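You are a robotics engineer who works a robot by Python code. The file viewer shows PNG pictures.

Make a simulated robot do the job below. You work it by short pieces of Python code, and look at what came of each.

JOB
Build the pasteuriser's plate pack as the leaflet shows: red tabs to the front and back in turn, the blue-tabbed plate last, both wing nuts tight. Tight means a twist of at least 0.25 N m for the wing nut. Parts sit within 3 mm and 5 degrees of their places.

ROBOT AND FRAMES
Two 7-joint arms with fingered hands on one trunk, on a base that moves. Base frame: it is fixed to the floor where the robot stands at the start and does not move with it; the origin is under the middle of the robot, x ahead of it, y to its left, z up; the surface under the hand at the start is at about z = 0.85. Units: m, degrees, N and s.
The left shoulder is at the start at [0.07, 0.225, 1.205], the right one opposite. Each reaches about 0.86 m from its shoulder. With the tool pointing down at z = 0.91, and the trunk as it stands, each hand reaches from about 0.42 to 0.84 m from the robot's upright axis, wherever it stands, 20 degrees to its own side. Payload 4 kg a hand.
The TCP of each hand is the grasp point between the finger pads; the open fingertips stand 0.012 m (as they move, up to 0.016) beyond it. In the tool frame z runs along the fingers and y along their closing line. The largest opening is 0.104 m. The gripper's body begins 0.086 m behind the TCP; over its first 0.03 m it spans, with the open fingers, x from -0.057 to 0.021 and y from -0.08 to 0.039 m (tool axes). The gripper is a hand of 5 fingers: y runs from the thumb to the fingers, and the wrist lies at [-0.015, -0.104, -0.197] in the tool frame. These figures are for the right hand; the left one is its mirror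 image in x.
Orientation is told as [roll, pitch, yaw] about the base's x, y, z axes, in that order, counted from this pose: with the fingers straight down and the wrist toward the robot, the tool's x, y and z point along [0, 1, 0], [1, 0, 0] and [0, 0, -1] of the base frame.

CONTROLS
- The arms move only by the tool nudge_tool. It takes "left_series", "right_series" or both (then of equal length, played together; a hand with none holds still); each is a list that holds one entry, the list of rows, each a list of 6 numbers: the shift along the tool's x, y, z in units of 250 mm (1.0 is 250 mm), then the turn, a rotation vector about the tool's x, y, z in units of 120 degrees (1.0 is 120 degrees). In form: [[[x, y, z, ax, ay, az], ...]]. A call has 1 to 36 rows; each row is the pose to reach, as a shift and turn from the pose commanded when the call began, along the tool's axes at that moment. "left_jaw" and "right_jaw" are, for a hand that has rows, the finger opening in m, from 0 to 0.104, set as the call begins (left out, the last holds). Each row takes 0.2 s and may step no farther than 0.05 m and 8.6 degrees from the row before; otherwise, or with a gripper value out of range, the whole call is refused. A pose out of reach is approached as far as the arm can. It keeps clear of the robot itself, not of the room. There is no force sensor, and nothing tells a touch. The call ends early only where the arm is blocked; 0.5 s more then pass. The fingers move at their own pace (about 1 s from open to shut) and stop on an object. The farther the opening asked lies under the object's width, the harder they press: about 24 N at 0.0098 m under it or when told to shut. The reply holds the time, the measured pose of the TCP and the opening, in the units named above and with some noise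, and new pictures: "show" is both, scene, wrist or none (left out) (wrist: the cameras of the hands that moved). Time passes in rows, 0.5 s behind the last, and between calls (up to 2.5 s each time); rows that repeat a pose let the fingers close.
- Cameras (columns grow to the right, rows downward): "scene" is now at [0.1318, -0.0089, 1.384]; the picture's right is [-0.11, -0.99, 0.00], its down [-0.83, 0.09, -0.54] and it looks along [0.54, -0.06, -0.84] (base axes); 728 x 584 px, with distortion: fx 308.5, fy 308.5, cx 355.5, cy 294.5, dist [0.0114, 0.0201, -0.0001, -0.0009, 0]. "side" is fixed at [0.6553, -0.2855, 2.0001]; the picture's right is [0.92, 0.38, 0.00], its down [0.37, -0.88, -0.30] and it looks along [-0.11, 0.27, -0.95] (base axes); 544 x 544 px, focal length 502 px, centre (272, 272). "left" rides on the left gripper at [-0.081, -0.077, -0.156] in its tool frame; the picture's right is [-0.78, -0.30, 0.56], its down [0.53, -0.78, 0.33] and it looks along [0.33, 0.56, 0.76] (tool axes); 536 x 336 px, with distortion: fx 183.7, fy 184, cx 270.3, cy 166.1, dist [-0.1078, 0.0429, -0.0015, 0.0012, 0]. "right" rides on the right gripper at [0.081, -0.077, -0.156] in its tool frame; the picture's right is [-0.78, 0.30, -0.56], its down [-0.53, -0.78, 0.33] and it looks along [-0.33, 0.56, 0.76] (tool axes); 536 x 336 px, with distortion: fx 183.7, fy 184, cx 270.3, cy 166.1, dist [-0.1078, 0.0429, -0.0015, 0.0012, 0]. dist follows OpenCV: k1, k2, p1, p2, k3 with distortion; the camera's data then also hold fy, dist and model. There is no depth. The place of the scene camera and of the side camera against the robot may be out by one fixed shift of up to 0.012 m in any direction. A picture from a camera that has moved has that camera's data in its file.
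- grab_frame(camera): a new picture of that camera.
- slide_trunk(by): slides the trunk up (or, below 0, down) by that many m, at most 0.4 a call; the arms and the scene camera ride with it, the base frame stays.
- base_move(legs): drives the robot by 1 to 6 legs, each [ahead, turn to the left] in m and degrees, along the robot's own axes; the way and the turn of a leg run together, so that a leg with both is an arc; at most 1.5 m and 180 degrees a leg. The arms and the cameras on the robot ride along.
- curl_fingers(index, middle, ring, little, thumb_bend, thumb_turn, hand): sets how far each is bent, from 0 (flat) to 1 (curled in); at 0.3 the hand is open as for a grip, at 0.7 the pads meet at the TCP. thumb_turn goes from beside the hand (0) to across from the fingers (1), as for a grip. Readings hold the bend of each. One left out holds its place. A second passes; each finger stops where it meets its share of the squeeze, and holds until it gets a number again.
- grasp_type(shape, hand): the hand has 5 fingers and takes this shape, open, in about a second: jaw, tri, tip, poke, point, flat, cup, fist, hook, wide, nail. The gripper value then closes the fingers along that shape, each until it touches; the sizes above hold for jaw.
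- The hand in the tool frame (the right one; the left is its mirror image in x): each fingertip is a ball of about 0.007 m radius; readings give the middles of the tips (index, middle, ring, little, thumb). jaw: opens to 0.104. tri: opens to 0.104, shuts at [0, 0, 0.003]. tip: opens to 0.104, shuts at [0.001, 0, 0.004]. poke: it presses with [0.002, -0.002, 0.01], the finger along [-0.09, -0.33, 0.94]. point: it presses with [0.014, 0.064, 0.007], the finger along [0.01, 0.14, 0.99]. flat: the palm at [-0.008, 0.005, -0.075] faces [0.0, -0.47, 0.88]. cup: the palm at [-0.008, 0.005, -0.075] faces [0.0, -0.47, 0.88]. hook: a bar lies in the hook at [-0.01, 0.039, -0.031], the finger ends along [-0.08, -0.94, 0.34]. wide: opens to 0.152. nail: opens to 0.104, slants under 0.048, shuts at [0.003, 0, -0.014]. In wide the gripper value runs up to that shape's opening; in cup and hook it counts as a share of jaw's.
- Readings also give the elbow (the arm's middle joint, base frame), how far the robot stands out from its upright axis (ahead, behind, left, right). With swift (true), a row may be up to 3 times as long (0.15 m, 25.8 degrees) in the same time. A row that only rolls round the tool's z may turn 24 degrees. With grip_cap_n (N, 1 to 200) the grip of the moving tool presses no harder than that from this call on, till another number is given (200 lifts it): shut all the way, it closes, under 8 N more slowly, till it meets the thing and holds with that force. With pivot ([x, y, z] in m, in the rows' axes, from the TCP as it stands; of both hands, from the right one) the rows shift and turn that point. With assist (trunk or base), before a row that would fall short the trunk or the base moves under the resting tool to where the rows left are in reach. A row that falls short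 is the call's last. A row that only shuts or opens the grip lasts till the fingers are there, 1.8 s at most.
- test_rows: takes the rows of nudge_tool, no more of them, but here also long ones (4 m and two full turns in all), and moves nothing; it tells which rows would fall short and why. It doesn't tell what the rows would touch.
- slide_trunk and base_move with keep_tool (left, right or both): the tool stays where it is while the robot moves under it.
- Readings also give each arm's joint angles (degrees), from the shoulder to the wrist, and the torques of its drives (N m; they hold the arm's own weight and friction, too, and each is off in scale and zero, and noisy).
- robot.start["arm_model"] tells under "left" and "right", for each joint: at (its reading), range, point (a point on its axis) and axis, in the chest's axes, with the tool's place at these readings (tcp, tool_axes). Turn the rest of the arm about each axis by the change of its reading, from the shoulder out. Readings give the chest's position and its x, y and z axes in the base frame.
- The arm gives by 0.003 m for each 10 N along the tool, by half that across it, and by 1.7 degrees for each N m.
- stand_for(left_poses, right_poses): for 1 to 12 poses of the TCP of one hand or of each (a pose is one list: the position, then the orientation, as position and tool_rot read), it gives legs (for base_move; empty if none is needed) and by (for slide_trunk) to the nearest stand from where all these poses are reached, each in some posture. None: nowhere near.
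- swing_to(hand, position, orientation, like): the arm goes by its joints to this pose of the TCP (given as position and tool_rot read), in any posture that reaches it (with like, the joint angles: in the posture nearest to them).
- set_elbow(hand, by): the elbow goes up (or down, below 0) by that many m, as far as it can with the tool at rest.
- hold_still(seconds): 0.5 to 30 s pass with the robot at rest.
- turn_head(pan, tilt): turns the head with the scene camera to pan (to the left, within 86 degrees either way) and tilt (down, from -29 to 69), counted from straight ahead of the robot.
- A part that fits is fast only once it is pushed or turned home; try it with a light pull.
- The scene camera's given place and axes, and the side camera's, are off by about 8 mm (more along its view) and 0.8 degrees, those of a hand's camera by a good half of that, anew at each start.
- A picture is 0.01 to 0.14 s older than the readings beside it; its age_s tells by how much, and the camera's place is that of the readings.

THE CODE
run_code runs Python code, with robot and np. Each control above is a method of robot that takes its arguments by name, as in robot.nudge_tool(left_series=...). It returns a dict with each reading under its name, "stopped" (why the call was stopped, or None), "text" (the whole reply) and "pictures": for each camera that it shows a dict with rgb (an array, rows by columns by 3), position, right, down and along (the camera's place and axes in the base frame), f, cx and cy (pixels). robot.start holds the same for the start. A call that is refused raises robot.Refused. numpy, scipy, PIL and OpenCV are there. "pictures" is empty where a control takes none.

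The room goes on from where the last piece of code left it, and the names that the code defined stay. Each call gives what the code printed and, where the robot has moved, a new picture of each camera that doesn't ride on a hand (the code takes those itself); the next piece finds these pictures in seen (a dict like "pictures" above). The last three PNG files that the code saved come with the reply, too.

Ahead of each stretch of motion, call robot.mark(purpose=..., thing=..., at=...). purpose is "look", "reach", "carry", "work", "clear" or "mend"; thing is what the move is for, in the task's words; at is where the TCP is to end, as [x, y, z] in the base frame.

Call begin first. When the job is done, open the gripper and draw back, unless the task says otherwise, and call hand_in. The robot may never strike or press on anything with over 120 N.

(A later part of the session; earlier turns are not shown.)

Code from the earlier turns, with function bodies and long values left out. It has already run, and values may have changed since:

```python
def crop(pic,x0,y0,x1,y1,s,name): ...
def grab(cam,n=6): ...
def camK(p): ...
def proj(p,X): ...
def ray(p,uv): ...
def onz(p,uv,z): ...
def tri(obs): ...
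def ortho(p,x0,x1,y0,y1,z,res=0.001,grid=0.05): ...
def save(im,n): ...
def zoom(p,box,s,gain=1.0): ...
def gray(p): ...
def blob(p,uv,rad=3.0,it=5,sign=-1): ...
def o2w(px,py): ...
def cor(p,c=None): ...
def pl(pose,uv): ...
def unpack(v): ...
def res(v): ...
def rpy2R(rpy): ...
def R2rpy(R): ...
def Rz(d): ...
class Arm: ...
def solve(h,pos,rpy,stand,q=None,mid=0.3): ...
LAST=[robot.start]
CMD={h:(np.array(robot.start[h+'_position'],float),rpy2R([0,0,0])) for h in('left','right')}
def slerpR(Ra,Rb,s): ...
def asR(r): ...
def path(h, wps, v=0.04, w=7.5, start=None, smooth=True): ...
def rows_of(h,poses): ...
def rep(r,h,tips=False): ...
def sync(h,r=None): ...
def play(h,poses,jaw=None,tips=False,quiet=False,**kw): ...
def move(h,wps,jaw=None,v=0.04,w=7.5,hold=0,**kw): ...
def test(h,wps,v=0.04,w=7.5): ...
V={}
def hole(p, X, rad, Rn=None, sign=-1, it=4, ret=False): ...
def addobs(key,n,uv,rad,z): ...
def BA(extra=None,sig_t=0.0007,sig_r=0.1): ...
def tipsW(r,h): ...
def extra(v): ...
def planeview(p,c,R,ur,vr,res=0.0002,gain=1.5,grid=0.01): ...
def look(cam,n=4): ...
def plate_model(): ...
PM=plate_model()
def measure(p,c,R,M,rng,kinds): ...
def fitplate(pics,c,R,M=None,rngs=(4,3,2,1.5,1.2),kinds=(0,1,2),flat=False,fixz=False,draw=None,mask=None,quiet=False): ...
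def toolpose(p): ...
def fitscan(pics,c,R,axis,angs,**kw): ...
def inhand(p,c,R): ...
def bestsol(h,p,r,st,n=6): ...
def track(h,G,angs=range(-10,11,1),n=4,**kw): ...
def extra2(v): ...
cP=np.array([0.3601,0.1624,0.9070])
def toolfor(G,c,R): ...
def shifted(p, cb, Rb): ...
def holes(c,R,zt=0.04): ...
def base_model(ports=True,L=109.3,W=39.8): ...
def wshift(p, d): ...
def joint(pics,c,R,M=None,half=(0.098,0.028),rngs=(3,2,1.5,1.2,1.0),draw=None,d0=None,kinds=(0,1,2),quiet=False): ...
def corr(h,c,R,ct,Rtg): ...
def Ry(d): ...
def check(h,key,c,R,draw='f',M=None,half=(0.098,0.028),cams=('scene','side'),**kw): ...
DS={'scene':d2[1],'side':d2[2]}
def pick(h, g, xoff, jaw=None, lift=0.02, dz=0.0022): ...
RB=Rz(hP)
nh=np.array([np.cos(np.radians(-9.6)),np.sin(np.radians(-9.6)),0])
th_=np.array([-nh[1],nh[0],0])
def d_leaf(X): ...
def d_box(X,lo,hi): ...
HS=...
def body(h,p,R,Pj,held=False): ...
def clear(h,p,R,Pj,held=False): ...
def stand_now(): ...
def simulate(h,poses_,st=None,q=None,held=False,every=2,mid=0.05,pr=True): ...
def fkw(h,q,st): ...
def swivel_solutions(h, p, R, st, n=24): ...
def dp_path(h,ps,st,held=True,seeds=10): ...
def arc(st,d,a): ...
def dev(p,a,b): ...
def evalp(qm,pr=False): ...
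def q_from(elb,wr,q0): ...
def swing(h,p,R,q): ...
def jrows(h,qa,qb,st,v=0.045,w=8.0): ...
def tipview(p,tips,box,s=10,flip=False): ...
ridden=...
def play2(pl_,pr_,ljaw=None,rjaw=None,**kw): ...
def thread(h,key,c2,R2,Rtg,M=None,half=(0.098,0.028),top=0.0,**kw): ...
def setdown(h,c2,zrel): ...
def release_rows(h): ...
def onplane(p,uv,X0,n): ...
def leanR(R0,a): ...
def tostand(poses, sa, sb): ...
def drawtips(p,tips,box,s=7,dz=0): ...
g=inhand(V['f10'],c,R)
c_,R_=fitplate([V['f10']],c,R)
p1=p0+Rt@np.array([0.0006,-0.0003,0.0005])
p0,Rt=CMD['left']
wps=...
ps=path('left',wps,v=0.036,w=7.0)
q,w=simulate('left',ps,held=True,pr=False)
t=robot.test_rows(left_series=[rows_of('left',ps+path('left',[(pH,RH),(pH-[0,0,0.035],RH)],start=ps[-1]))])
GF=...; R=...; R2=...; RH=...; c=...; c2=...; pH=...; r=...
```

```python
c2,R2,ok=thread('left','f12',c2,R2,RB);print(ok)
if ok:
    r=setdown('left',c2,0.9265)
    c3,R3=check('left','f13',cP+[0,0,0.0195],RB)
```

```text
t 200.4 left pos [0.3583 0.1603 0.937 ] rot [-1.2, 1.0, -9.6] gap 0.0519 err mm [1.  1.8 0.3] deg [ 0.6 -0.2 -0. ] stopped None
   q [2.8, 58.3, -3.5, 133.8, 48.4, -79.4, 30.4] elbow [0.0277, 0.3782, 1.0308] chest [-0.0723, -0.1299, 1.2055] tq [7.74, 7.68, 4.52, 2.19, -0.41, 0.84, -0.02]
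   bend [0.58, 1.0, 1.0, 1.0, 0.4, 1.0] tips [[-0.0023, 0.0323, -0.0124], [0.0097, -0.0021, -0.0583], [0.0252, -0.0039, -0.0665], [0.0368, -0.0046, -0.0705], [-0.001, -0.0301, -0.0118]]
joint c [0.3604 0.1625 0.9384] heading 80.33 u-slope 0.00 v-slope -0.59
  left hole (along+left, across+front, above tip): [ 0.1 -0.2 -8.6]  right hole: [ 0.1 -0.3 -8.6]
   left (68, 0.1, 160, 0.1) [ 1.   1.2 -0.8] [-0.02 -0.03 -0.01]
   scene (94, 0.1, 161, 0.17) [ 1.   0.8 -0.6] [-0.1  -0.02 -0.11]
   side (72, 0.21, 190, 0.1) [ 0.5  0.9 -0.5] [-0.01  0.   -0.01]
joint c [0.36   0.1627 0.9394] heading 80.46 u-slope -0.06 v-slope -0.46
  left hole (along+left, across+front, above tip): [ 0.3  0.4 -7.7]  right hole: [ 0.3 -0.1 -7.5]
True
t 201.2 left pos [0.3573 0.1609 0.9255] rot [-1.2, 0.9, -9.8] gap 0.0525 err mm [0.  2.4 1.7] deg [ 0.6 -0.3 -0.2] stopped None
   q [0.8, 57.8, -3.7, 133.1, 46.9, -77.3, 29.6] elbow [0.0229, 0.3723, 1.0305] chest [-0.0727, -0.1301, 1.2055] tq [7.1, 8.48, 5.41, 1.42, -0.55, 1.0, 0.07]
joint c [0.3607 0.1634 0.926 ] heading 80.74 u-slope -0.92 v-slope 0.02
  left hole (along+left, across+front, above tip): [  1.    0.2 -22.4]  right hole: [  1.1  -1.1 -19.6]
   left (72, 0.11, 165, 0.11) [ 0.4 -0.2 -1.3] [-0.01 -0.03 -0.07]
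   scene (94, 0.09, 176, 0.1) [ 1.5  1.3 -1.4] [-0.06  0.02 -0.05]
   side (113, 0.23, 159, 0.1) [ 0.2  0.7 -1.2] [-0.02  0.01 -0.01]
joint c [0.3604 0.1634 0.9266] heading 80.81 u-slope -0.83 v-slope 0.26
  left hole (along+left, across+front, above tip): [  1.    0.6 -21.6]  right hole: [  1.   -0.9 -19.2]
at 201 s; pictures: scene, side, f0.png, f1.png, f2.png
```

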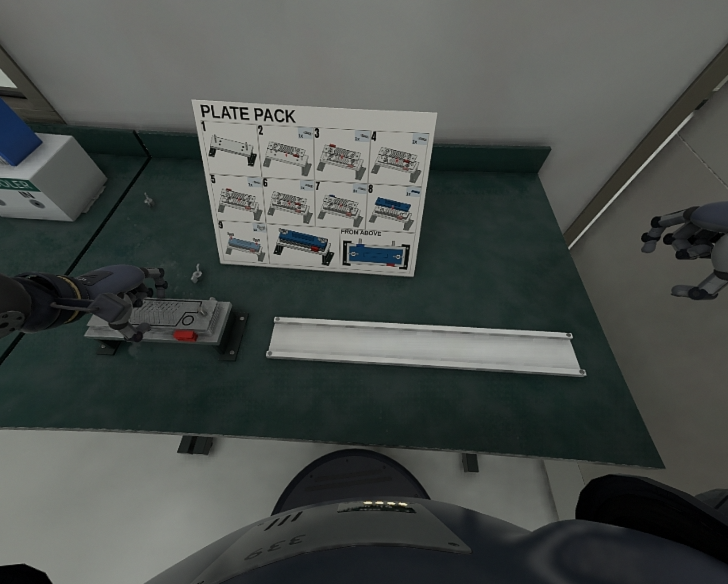

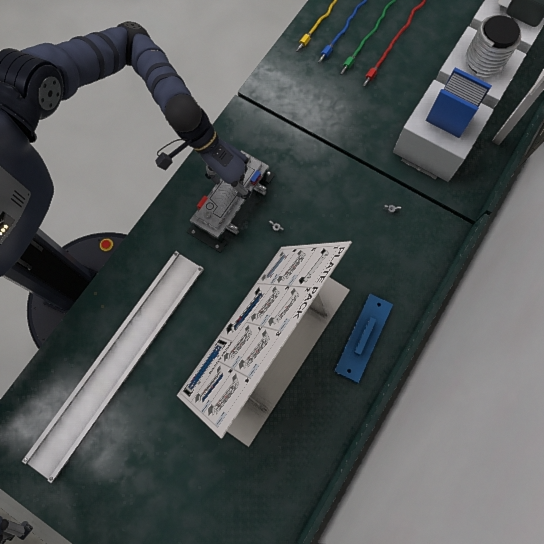

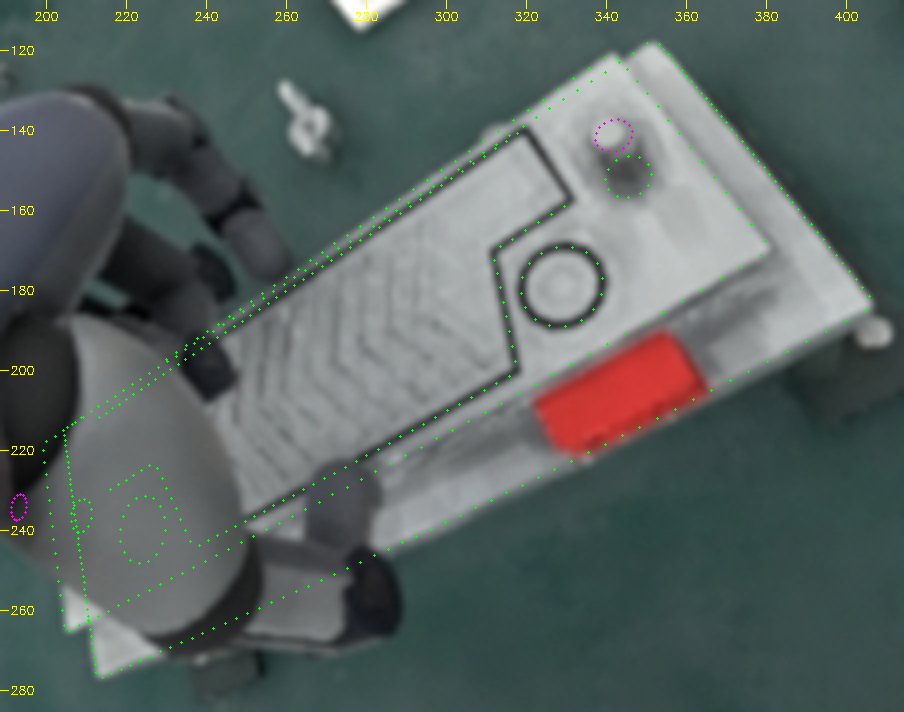

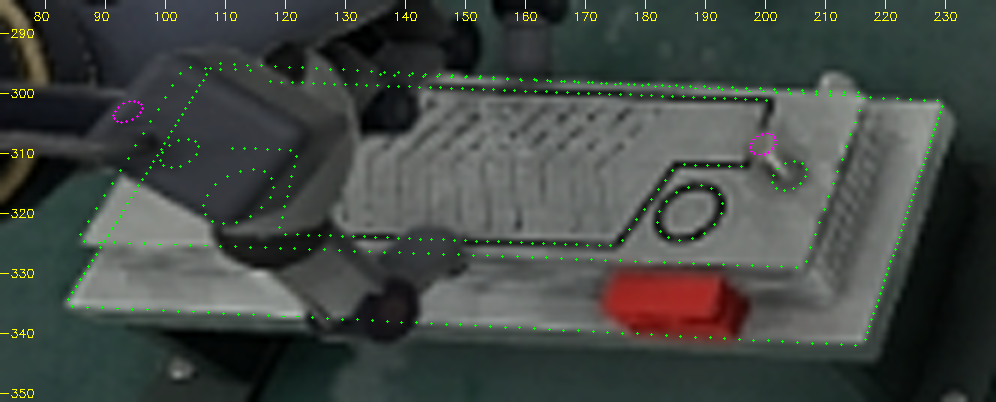

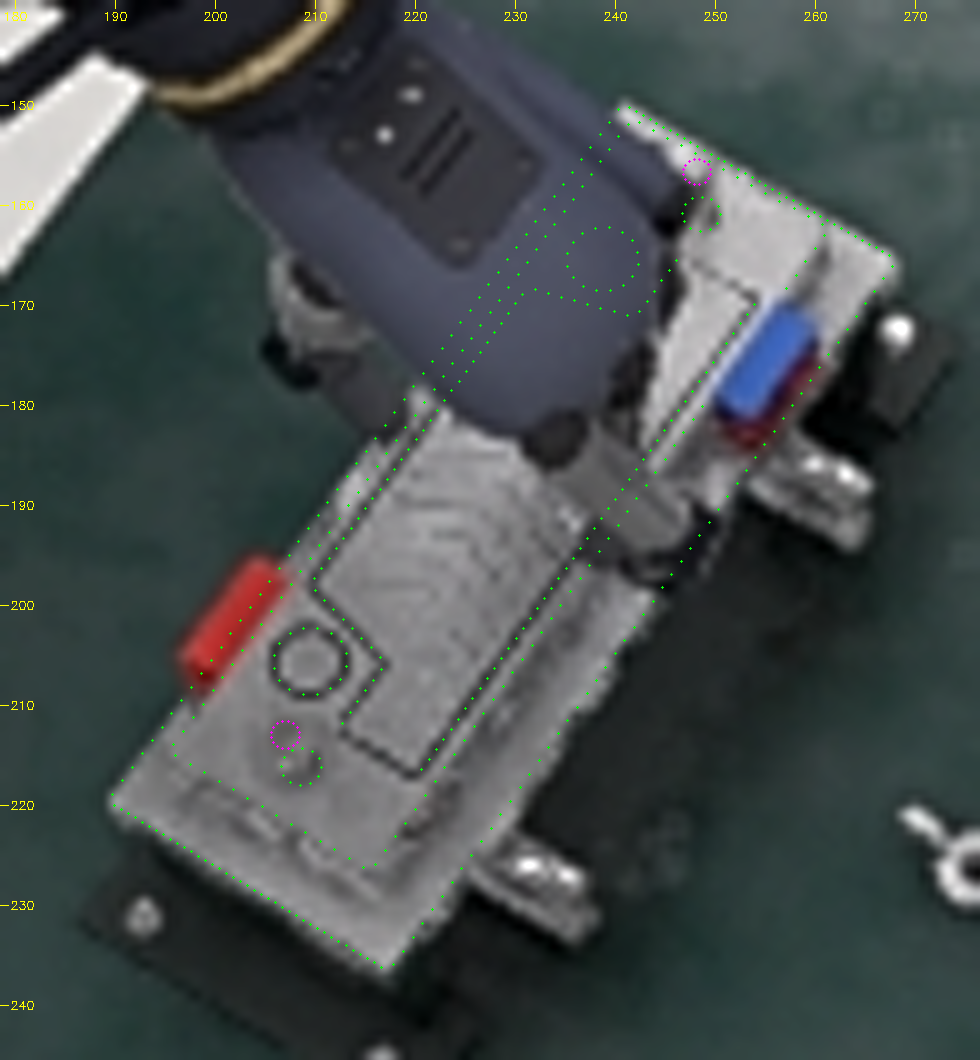

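```python
V['sd']=look('side',10)
cG=np.array([0.777,-0.030,0.857]);RG=Rz(86)
a=planeview(V['sd'],cG,RG,(-0.12,0.12),(-0.05,0.05),res=0.0002,gain=1.6)
b=planeview(V['c1'],cG,RG,(-0.12,0.12),(-0.05,0.05),res=0.0002,gain=1.6)
c_=planeview(V['d2'],cG,RG,(-0.12,0.12),(-0.05,0.05),res=0.0002,gain=2)
save(np.vstack([a,b,c_]),'g.png')
save(zoom(V['c1'],(370,30,536,190),6,1.6),'g2.png')
save(zoom(V['d2'],(0,10,170,150),6,2.2),'g3.png')
```

```text
at 201 s; pictures: g.png, g2.png, g3.png
```

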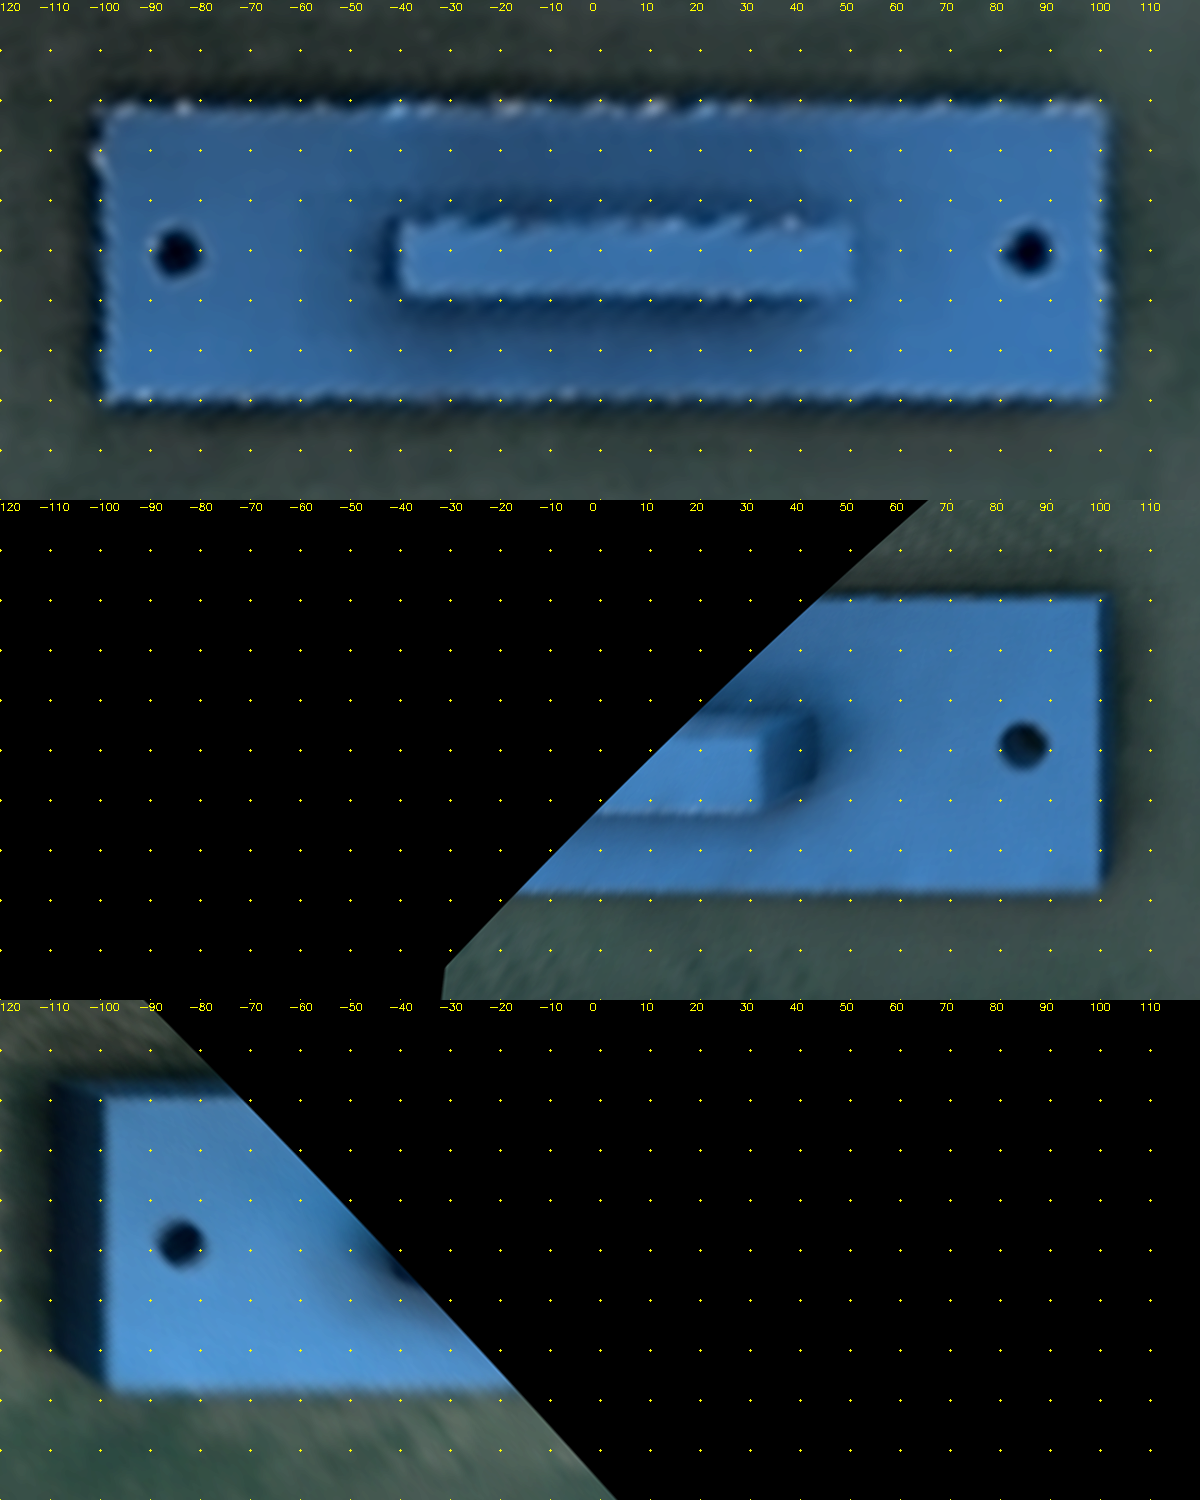

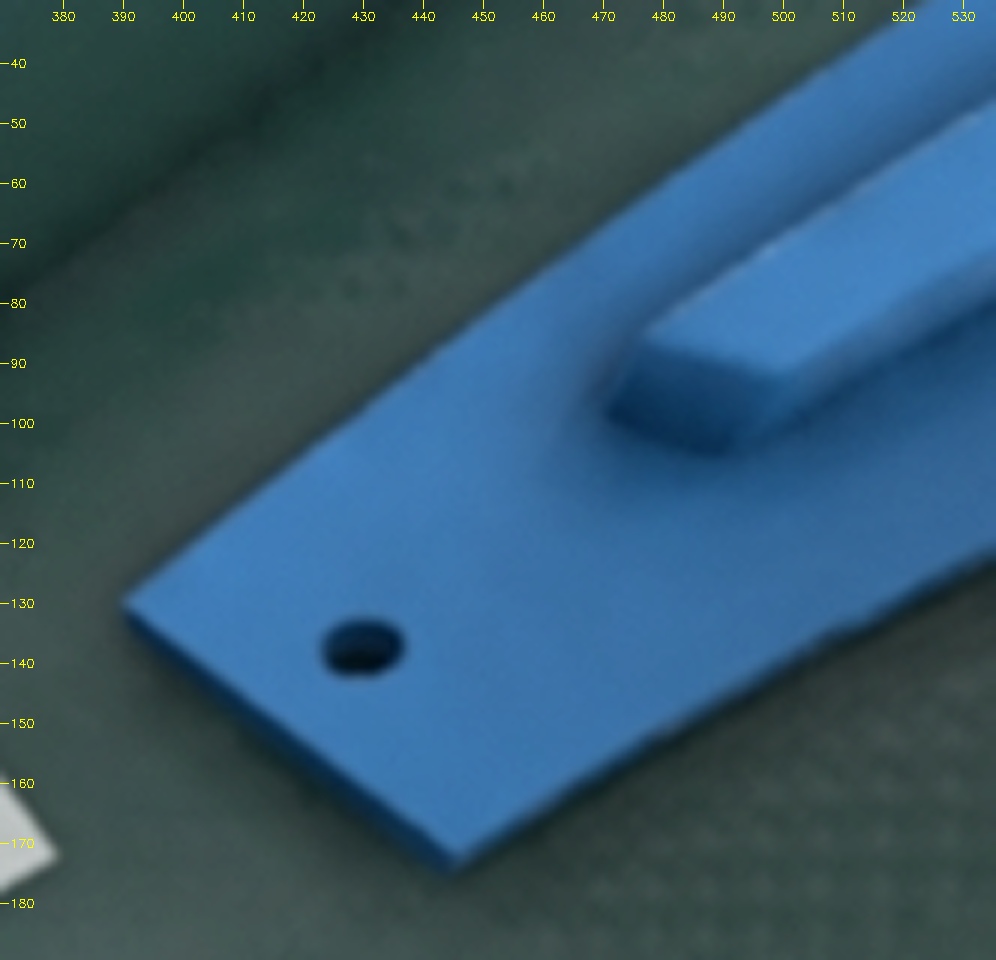

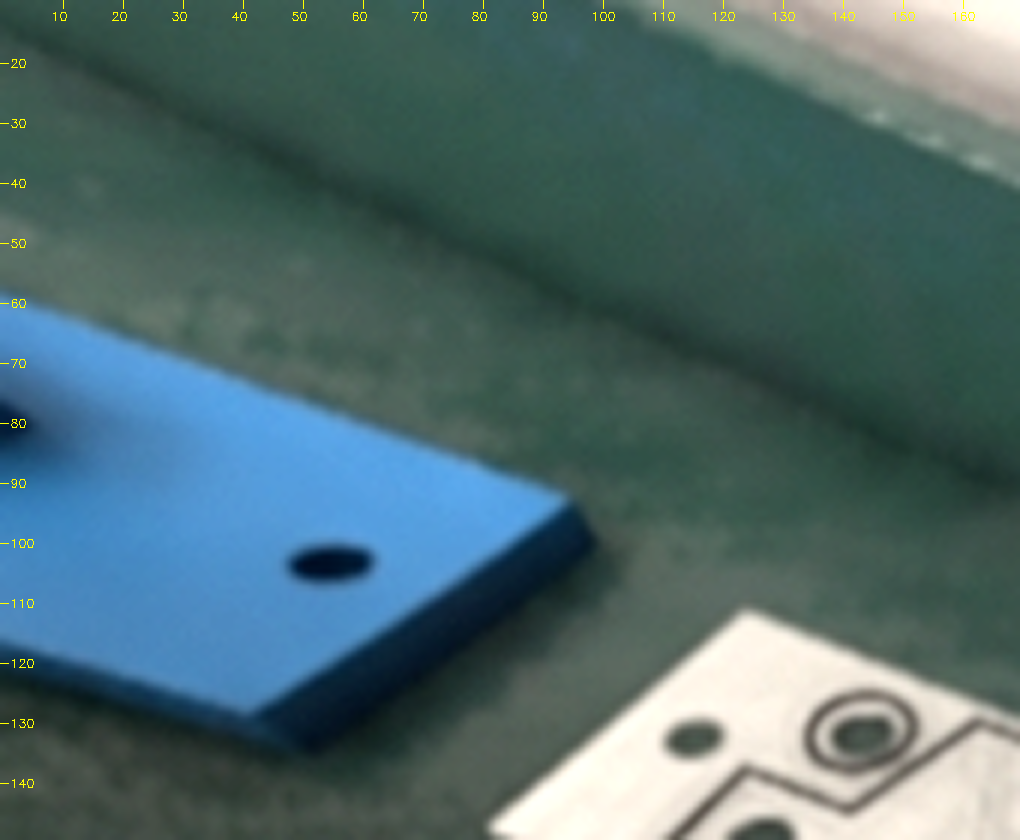

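```python
print([np.shape(a) for a in PM]); print(PM[0][:3],PM[1][:3],PM[2][:3],PM[-1][-3:],PM[0][-3:],PM[1][-3:])
print(np.unique(PM[2],return_counts=True));print(HS)
```

```text
[(279, 3), (279, 3), (279,)]
[[-0.071      -0.024       0.0006    ]
 [-0.06797872 -0.024       0.0006    ]
 [-0.06495745 -0.024       0.0006    ]] [[ 0. -1.  0.]
 [ 0. -1.  0.]
 [ 0. -1.  0.]] [0 0 0] [2 2 2] [[ 0.085      -0.0046      0.        ]
 [ 0.0873     -0.00398372  0.        ]
 [ 0.08898372 -0.0023      0.        ]] [[ 1.83697020e-16  1.00000000e+00 -0.00000000e+00]
 [-5.00000000e-01  8.66025404e-01 -0.00000000e+00]
 [-8.66025404e-01  5.00000000e-01 -0.00000000e+00]]
(array([0, 1, 2]), array([138, 117,  24]))
[((0, 0.036, -0.005), 0.011), ((0, 0.05, -0.03), 0.014), ((0, -0.036, -0.005), 0.012), ((0, -0.052, -0.025), 0.015), ((0.003, -0.045, -0.06), 0.02), ((-0.005, -0.045, -0.09), 0.026), ((0.005, 0.025, -0.075), 0.018), ((-0.02, 0.025, -0.075), 0.018), ((-0.042, 0.02, -0.08), 0.017), ((-0.02, 0.03, -0.04), 0.013), ((-0.04, 0.025, -0.05), 0.013), ((-0.025, 0, -0.045), 0.015), ((0.0, -0.01, -0.105), 0.025), ((-0.033, -0.01, -0.105), 0.025), ((-0.015, -0.04, -0.125), 0.04), ((-0.015, -0.07, -0.155), 0.046), ((-0.015, -0.104, -0.197), 0.052), ((0.081, -0.077, -0.156), 0.028), ((0.04, -0.077, -0.16), 0.015)]
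at 201 s; pictures: none, as the robot has not moved
```

```python
def mkcover(L=0.100,W=0.030,rh=0.0047):
    P=[];N=[];K=[]
    for s in(-1,1):
        for u in np.linspace(-L+.004,L-.004,50): P.append((u,s*W,0));N.append((0,s,0));K.append(1)
        for v in np.linspace(-W+.004,W-.004,18): P.append((s*L,v,0));N.append((s,0,0));K.append(1)
        for a in np.linspace(0,2*np.pi,14,endpoint=False): P.append((s*.085+rh*np.cos(a),rh*np.sin(a),0));N.append((-np.cos(a),-np.sin(a),0));K.append(2)
    return (np.array(P,float),np.array(N,float),np.array(K))
CM=mkcover()
if 'measure0' not in globals(): measure0=measure;gray0=gray
def measure(p,c,R,M,rng,kinds):
    global gray
    if M is not CM: return measure0(p,c,R,M,rng,kinds)
    X=c+M[0]@R.T;vis=((cor(p)['position']-X)*(M[1]@R.T)).sum(1)>0
    f=p['rgb'].astype(float);out=[]
    for v,im in((True,f[...,2]),(False,f[...,2]-f[...,0])):
        gray=lambda p_,im=im: im
        try: out+=[m for m in measure0(p,c,R,M,rng,kinds) if vis[m[0]]==v]
        finally: gray=gray0
    # the inner side must be blue
    res=[]
    for m in out:
        u=m[1]-2.5*m[2];px=f[int(np.clip(round(u[1]),0,f.shape[0]-1)),int(np.clip(round(u[0]),0,f.shape[1]-1))]
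        if px[2]-px[0]>25: res.append(m)
    return res
cG,RG=fitplate([V['sd'],V['c1'],V['d2']],cG,RG,M=CM,flat=True,rngs=(3,2,1.5,1.2),draw='g')
fitplate([V['c1']],cG,RG,M=CM,flat=True,rngs=(2,1.5,1.2));fitplate([V['sd']],cG,RG,M=CM,flat=True,fixz=True,rngs=(2,1.5,1.2))
print(cG@nh,cG@th_)
```

```text
fit n [159, 43, 22] med px 0.17 c [ 0.777  -0.03    0.8578] heading 86.31 u-slope 0.00 v-slope 0.00
fit n [73] med px 0.12 c [ 0.7772 -0.0318  0.8527] heading 86.08 u-slope 0.00 v-slope 0.00
fit n [162] med px 0.19 c [ 0.7772 -0.0293  0.8578] heading 86.12 u-slope 0.00 v-slope 0.00
0.771090651528014 0.10002295860100864
at 201 s; pictures: g0.png, g1.png, g2.png
```

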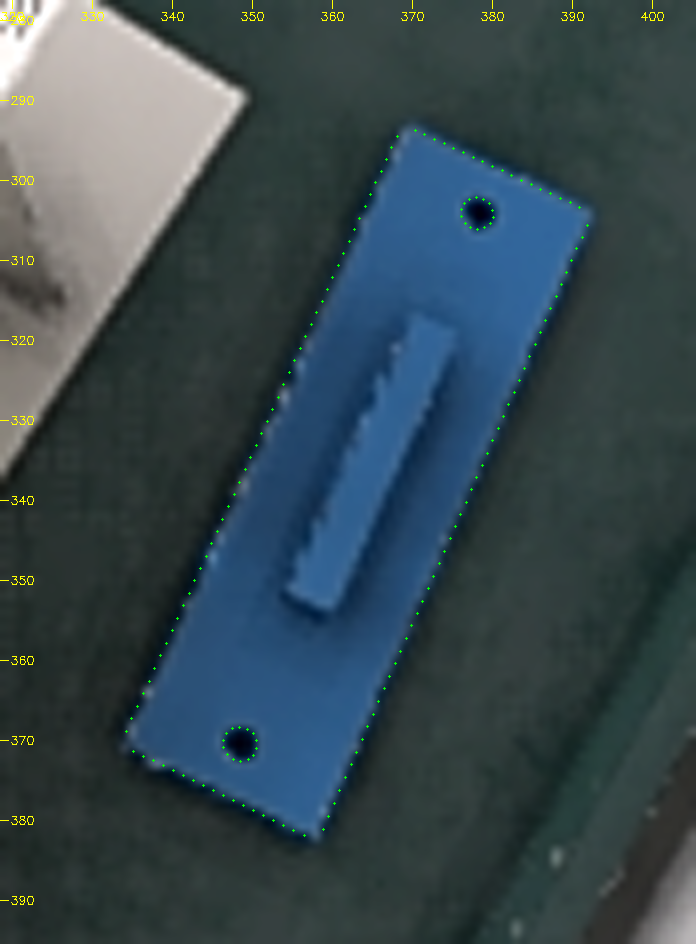

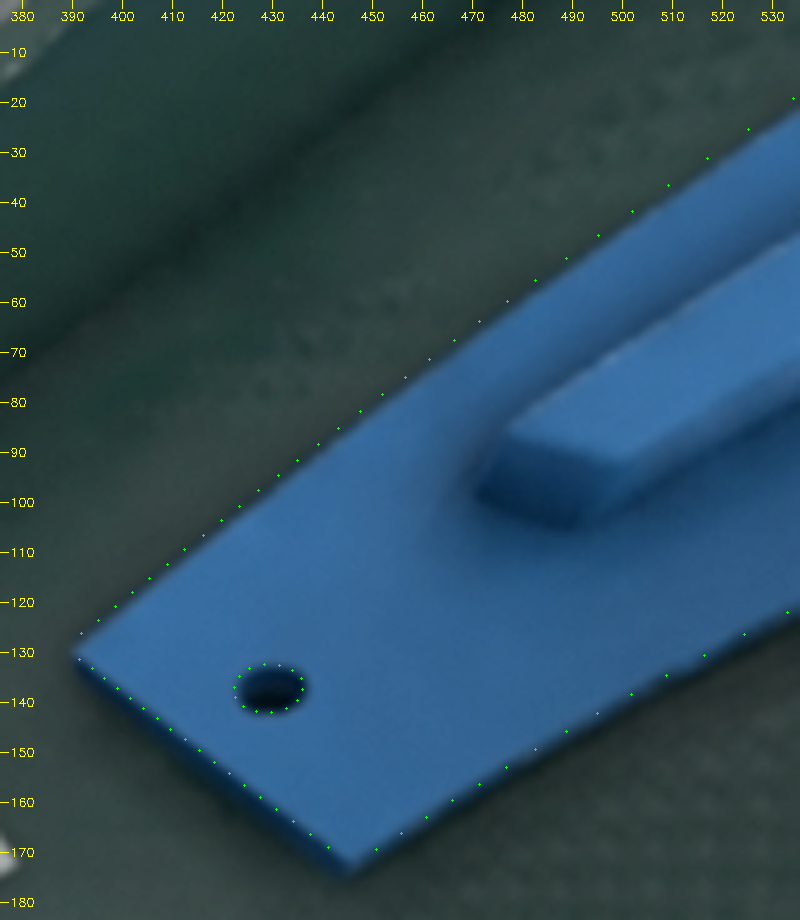

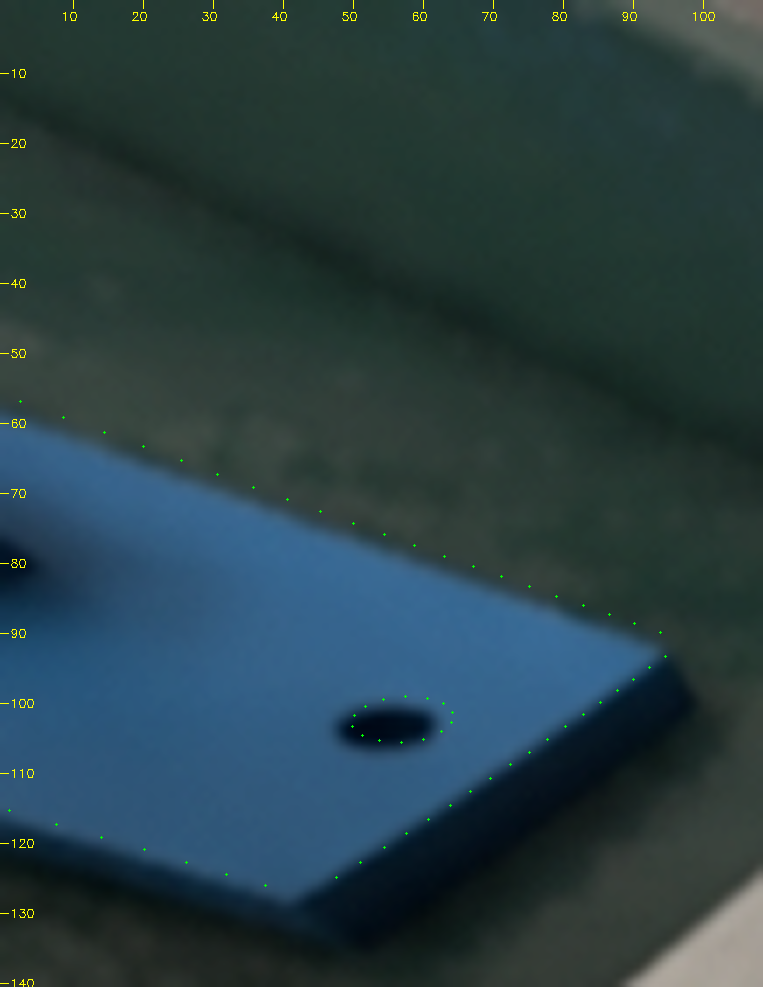

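```python
st=stand_now();cG=np.array([0.777,-0.030,0.857]);RG=Rz(86.1)
RG0=rpy2R([0,0,-3.9])
def lowclear(h,p,R,Pj,held=False):
    # clearances for elbows swivelled about the shoulder-wrist line
    S,E,W=Pj[1],Pj[3],Pj[5];ax=(W-S)/np.linalg.norm(W-S);c0=S+ax*((E-S)@ax);rad=np.linalg.norm(E-c0)
    dn=np.array([0,0,-1.])-ax*(-ax[2]);dn/=np.linalg.norm(dn);out=np.cross(ax,dn)*(1 if h=='left' else -1);o=[]
    for a in(0,30,60,90):
        P=Pj.copy();P[3]=c0+rad*(dn*np.cos(np.radians(a))+out*np.sin(np.radians(a)));o.append(clear(h,p,R,P,held)['leaf'][0])
    return o
for s2 in [(0.008,-0.13,-22),(0.008,-0.13,-15),(0.012,-0.08,-20),(0.02,-0.04,-20)]:
    s2=(*s2,st[3]);print(s2);q=np.radians([52,43,-25,51,49,-61,-5])
    for nm,p,R in [('pinch25',cG+RG[:,0]*0.087,leanR(RG0,-25)),('pinch32',cG+RG[:,0]*0.087,leanR(RG0,-32)),('end',nh*0.76+th_*0.375+[0,0,0.85],leanR(RG0,-8)),('end15',nh*0.76+th_*0.375+[0,0,0.85],leanR(RG0,-18)),('grip',nh*0.76+th_*0.288+[0,0,0.868],RG0)]:
        p=p.copy();p[2]=0.85 if nm!='grip' else 0.868
        q,e,Pj,m=solve('left',p,R,s2,q,mid=0.02);print('  ',nm,'err %.3f'%e,np.degrees(q).round(),lowclear('left',p,R,Pj),clear('left',p,R,Pj))
```

```text
(0.008, -0.13, -22, 1.2055)
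   pinch25 err 0.000 [ 33.  44. -13.  62.  62. -54.  10.] [8, 31, 43, 47] {'leaf': (39, 'fore0.2'), 'wall': (36, 'hand1'), 'cooler': (235, 'hand16')}
   pinch32 err 0.000 [ 32.  43.  -9.  58.  70. -54.   5.] [19, 44, 50, 50] {'leaf': (50, 'hand17'), 'wall': (36, 'hand1'), 'cooler': (213, 'hand16')}
   end err 0.000 [ 47.  50. -15.  33.  63. -54. -19.] [101, 123, 124, 124] {'leaf': (124, 'hand17'), 'wall': (38, 'hand1'), 'cooler': (108, 'hand15')}
   end15 err 0.001 [ 62.  47. -12.   7.  69. -55. -38.] [132, 132, 132, 132] {'leaf': (132, 'fore0.6'), 'wall': (38, 'hand1'), 'cooler': (79, 'hand16')}
   grip err 0.000 [ 40.  52. -25.  62.  49. -57.  11.] [27, 51, 57, 57] {'leaf': (57, 'hand17'), 'wall': (37, 'hand1'), 'cooler': (207, 'hand8')}
(0.008, -0.13, -15, 1.2055)
   pinch25 err 0.000 [ 43.  34. -18.  54.  58. -55.   6.] [12, 32, 42, 46] {'leaf': (35, 'fore0.2'), 'wall': (36, 'hand1'), 'cooler': (235, 'hand16')}
   pinch32 err 0.000 [ 43.  34. -15.  50.  66. -55.   1.] [26, 45, 50, 50] {'leaf': (49, 'fore0.3'), 'wall': (36, 'hand1'), 'cooler': (213, 'hand16')}
   end err 0.000 [ 63.  38. -20.  16.  59. -51. -28.] [116, 122, 124, 124] {'leaf': (124, 'fore0.5'), 'wall': (38, 'hand1'), 'cooler': (108, 'hand15')}
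   end15 err 0.017 [ 60.  40. -19.  18.  69. -55. -29.] [130, 139, 146, 147] {'leaf': (141, 'fore0.5'), 'wall': (38, 'hand1'), 'cooler': (79, 'hand16')}
   grip err 0.000 [ 50.  42. -33.  54.  46. -57.   8.] [33, 52, 57, 57] {'leaf': (57, 'hand17'), 'wall': (37, 'hand1'), 'cooler': (207, 'hand8')}
(0.012, -0.08, -20, 1.2055)
   pinch25 err 0.000 [ 37.  38. -17.  64.  55. -54.  17.] [17, 38, 48, 49] {'leaf': (44, 'fore0.2'), 'wall': (36, 'hand1'), 'cooler': (232, 'fore0.3')}
   pinch32 err 0.000 [ 35.  38. -14.  61.  63. -53.  12.] [30, 50, 50, 50] {'leaf': (50, 'hand17'), 'wall': (36, 'hand1'), 'cooler': (213, 'hand16')}
   end err 0.000 [ 45.  47. -18.  44.  57. -54.  -7.] [112, 124, 124, 124] {'leaf': (124, 'hand17'), 'wall': (38, 'hand1'), 'cooler': (108, 'hand15')}
   end15 err 0.000 [ 48.  45. -14.  34.  67. -56. -17.] [134, 147, 147, 147] {'leaf': (147, 'hand17'), 'wall': (38, 'hand1'), 'cooler': (79, 'hand16')}
   grip err 0.000 [ 43.  46. -27.  65.  41. -60.  17.] [37, 57, 57, 57] {'leaf': (57, 'hand17'), 'wall': (37, 'hand1'), 'cooler': (207, 'hand8')}
(0.02, -0.04, -20, 1.2055)
   pinch25 err 0.000 [ 37.  36. -19.  68.  50. -55.  24.] [23, 44, 49, 49] {'leaf': (49, 'fore0.1'), 'wall': (36, 'hand1'), 'cooler': (223, 'fore0.4')}
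   pinch32 err 0.000 [ 35.  36. -16.  65.  58. -52.  19.] [38, 50, 50, 50] {'leaf': (50, 'hand17'), 'wall': (36, 'hand1'), 'cooler': (208, 'fore0.3')}
   end err 0.000 [ 41.  46. -20.  53.  54. -55.   3.] [119, 124, 124, 124] {'leaf': (124, 'hand17'), 'wall': (38, 'hand1'), 'cooler': (108, 'hand15')}
   end15 err 0.000 [ 42.  46. -16.  47.  65. -55.  -5.] [139, 147, 147, 147] {'leaf': (147, 'hand17'), 'wall': (38, 'hand1'), 'cooler': (79, 'hand16')}
   grip err 0.000 [ 43.  44. -30.  69.  38. -63.  23.] [43, 57, 57, 57] {'leaf': (57, 'hand17'), 'wall': (37, 'hand1'), 'cooler': (207, 'hand8')}
at 201 s; pictures: none, as the robot has not moved
```

```python
robot.mark(purpose='clear',thing='blue-tabbed plate',at=[0.34,0.43,1.01])
ps=release_rows('left');ps+=path('left',[((0.34,0.43,1.01),[0,0,15])],start=ps[-1],v=0.045)
t=robot.test_rows(left_series=[rows_of('left',ps)]);print(t['text'][:100])
r=play('left',ps,jaw=0.06)
V['s']=look('scene');V['sd']=look('side')
c,R,ds=joint([V['s'],V['sd']],cP+[0,0,0.0175],RB,d0=[DS['scene'],DS['side']],draw='f')
pGe=cG+RG[:,0]*0.087;pGe[2]=0.85
robot.mark(purpose='reach',thing='cover',at=[float(x) for x in pGe])
r=robot.base_move(legs=[[0.08,0],[0,-23]]);LAST[0]=r;print(r['stopped'],r['text'][-260:]);ridden('left');ridden('right');DS['scene']=np.zeros(6)
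print(CMD['left'][0],R2rpy(CMD['left'][1]),CMD['right'][0])
```

```text
every row is in reach
left fingertips at the last pose, as now bent (base frame): [[0.372, 0.439, 1.
t 204.9 left pos [0.3396 0.4315 1.0146] rot [0.4, -0.3, 15.0] gap 0.0599 err mm [-0.4  1.5  4.6] deg [ 0.5 -0.2  0. ] stopped None
   q [-14.5, 58.4, 45.1, 110.2, 59.0, -87.2, 9.3] elbow [-0.0225, 0.3868, 1.046] chest [-0.0716, -0.1292, 1.2049] tq [5.5, 13.57, 4.79, 2.29, -0.23, 0.85, -0.03]
   scene (98, 0.1, 262, 0.19) [ 1.   0.9 -0.5] [-0.06 -0.01  0.01]
   side (133, 0.12, 253, 0.1) [ 0.2  0.9 -0.9] [-0.02  0.   -0.02]
joint c [0.3608 0.1631 0.9247] heading 80.31 u-slope -0.10 v-slope -0.14
  left hole (along+left, across+front, above tip): [  0.8  -0.6 -22.4]  right hole: [  0.8  -0.6 -22.1]
None .699, 0.241]
robot x, y, heading: [0.0118, -0.1308, -23.4]
stands out: [0.475, 0.27, 0.629, 0.594]
chest position: [0.0071, -0.1305, 1.2037]
chest axes: [[0.9179, -0.3968, 0.0001], [0.3968, 0.9179, 0.0002], [-0.0002, -0.0002, 1.0]]
head pan, tilt: [-6.4, 57.1]
[0.6065973  0.22436952 1.01      ] [ 0.          0.         -8.16280513] [ 0.15215221 -0.70624528  1.03      ]
at 208 s; pictures: scene, side, f0.png, f1.png
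```

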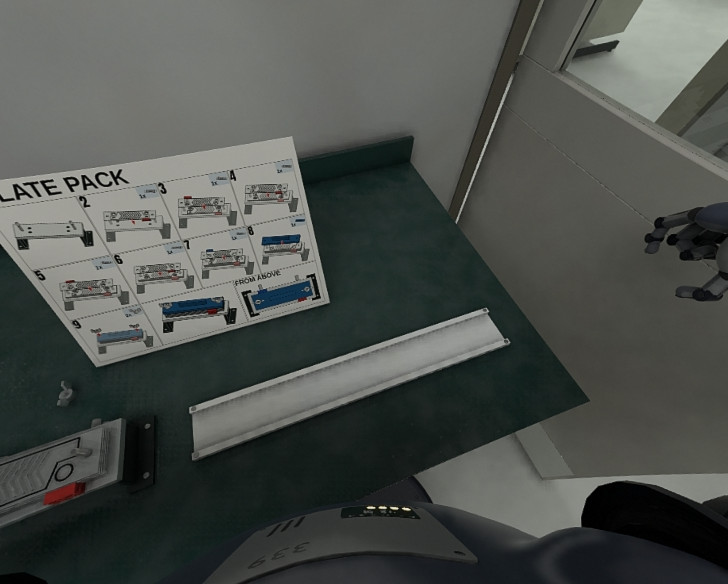

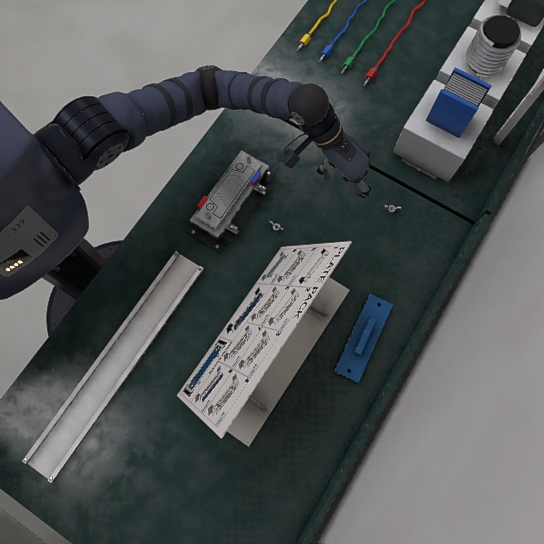

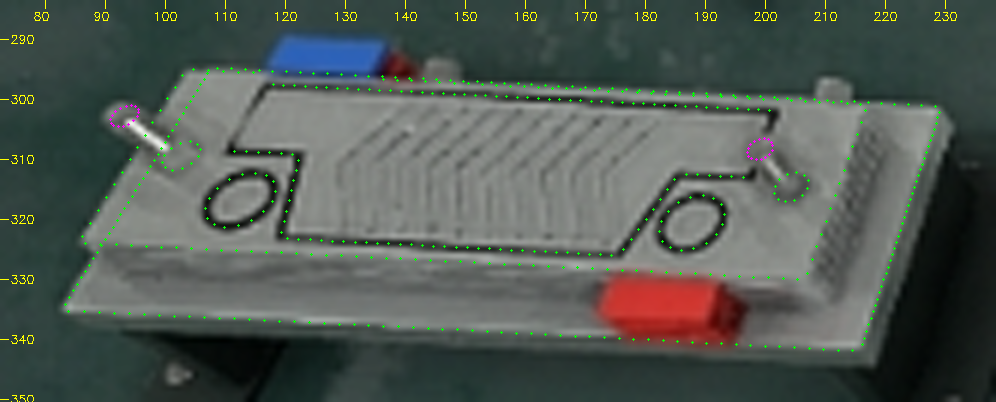

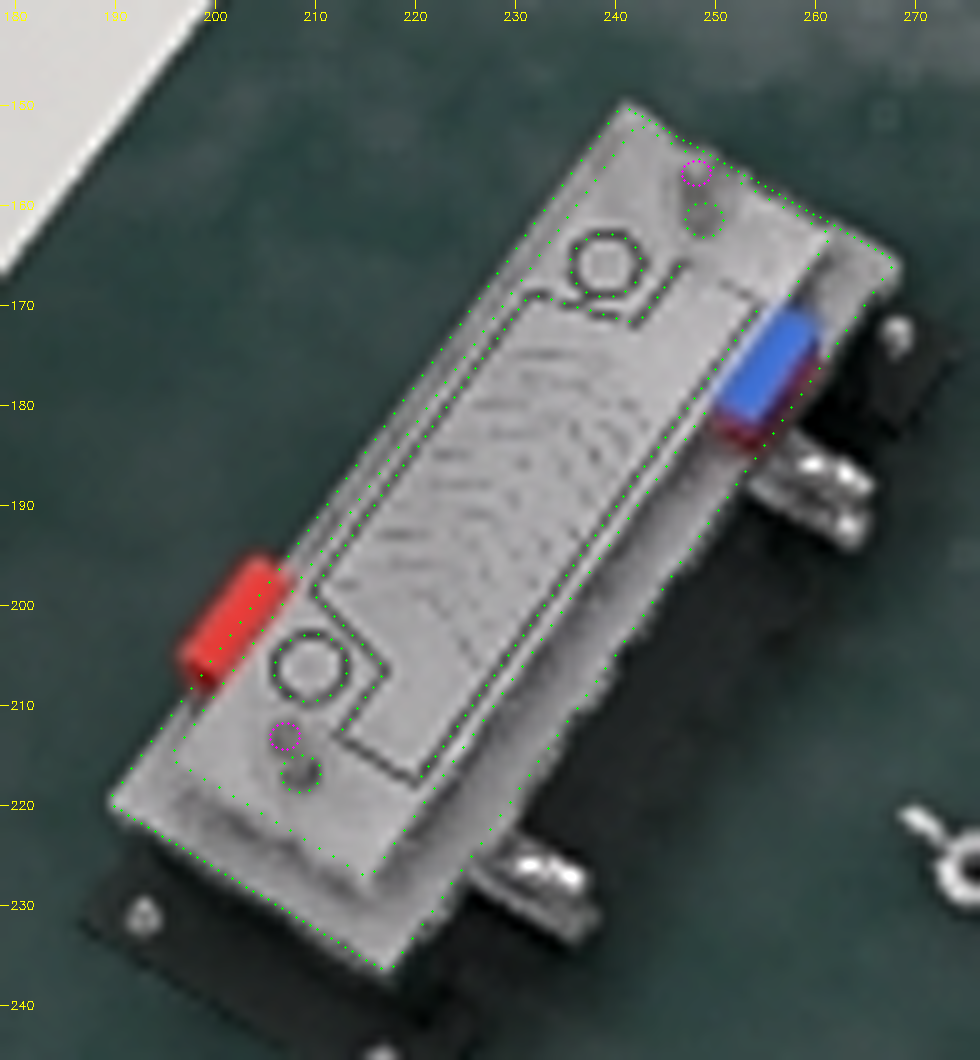

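```python
V['n2a']=look('left',6)
st=stand_now();Rl=leanR(RG0,-30);u=RG[:,0]
wps=[(pGe+u*0.11+[-0.03,0,0.085],Rl),(pGe+u*0.045+[-0.006,0,0.045],Rl,0.035)]
ps=path('left',wps);q,w=simulate('left',ps,mid=0.02,every=3)
t=robot.test_rows(left_series=[rows_of('left',ps+[(pGe,Rl)])]);print(t['text'][:200])
if 'every row' in t['text'] and w>20:
    r=play('left',ps,jaw=0.068,tips=True)
    q=np.radians(r['left_joint angles']);q,e,Pj,m=solve('left',*CMD['left'],st,q,mid=0);print(Pj[3],clear('left',*CMD['left'],Pj))
    q,e,Pj,m=solve('left',pGe,Rl,st,q,mid=0);print(Pj[3],clear('left',pGe,Rl,Pj))
    V['g1']=look('left',6);c,R=fitplate([V['g1']],cG,RG,M=CM,flat=True,draw='g');fitplate([V['g1']],cG,RG,M=CM,flat=True,fixz=True)
```

```text
0 [0.637 0.213 0.995] [-6. -0. -7.] err 0.000 marg 35(j6) elb [0.26 0.32 1.05] {'leaf': (119, 'hand6'), 'wall': (219, 'hand1'), 'cooler': (192, 'hand10')}
3 [0.73  0.178 0.95 ] [-24.  -0.  -5.] err 0.000 marg 50(j6) elb [0.33 0.3  1.06] {'leaf': (75, 'hand17'), 'wall': (124, 'hand1'), 'cooler': (159, 'hand16')}
6 [0.773 0.123 0.908] [-30.   0.  -4.] err 0.000 marg 54(j6) elb [0.37 0.25 1.04] {'leaf': (46, 'hand17'), 'wall': (72, 'hand1'), 'cooler': (176, 'hand16')}
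7 [0.78  0.102 0.895] [-30.   0.  -4.] err 0.000 marg 56(j6) elb [0.37 0.23 1.03] {'leaf': (38, 'hand17'), 'wall': (47, 'hand1'), 'cooler': (189, 'hand16')}
every row is in reach
left fingertips at the last pose, as now bent (base frame): [[0.821, 0.058, 0.859], [0.783, 0.09, 0.891], [0.78, 0.108, 0.89], [0.78, 0.121, 0.89], [0.746, 0.064, 0.859]]
t 209.6 left pos [0.7808 0.1041 0.8984] rot [-29.6, -0.3, -3.8] gap 0.0667 err mm [0.8 2.4 3.4] deg [ 0.4 -0.3  0.1] stopped None
   q [29.7, 47.1, 1.8, 63.0, 66.6, -63.1, 4.4] elbow [0.3746, 0.2207, 1.0193] chest [0.0074, -0.1306, 1.2037] tq [12.45, 11.03, 3.78, 4.96, 0.45, 0.81, -0.07]
   bend [0.45, 0.93, 0.95, 0.96, 0.4, 1.0] tips [[0.0001, 0.0414, 0.0016], [0.0089, -0.0027, -0.0469], [0.0244, -0.0074, -0.0561], [0.0357, -0.0088, -0.0623], [-0.0001, -0.0425, 0.0002]]
[0.37516199 0.21777087 1.01823228] {'leaf': (38, 'hand17'), 'wall': (47, 'hand1'), 'cooler': (189, 'hand16')}
[0.37625624 0.19160028 0.99848898] {'leaf': (46, 'fore0.3'), 'wall': (36, 'hand1'), 'cooler': (219, 'hand16')}
fit n [145] med px 0.24 c [ 0.7747 -0.0309  0.8589] heading 86.41 u-slope -0.00 v-slope 0.00
fit n [137] med px 0.20 c [ 0.7753 -0.0312  0.857 ] heading 86.12 u-slope -0.00 v-slope 0.00
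at 210 s; pictures: scene, side, g0.png
```

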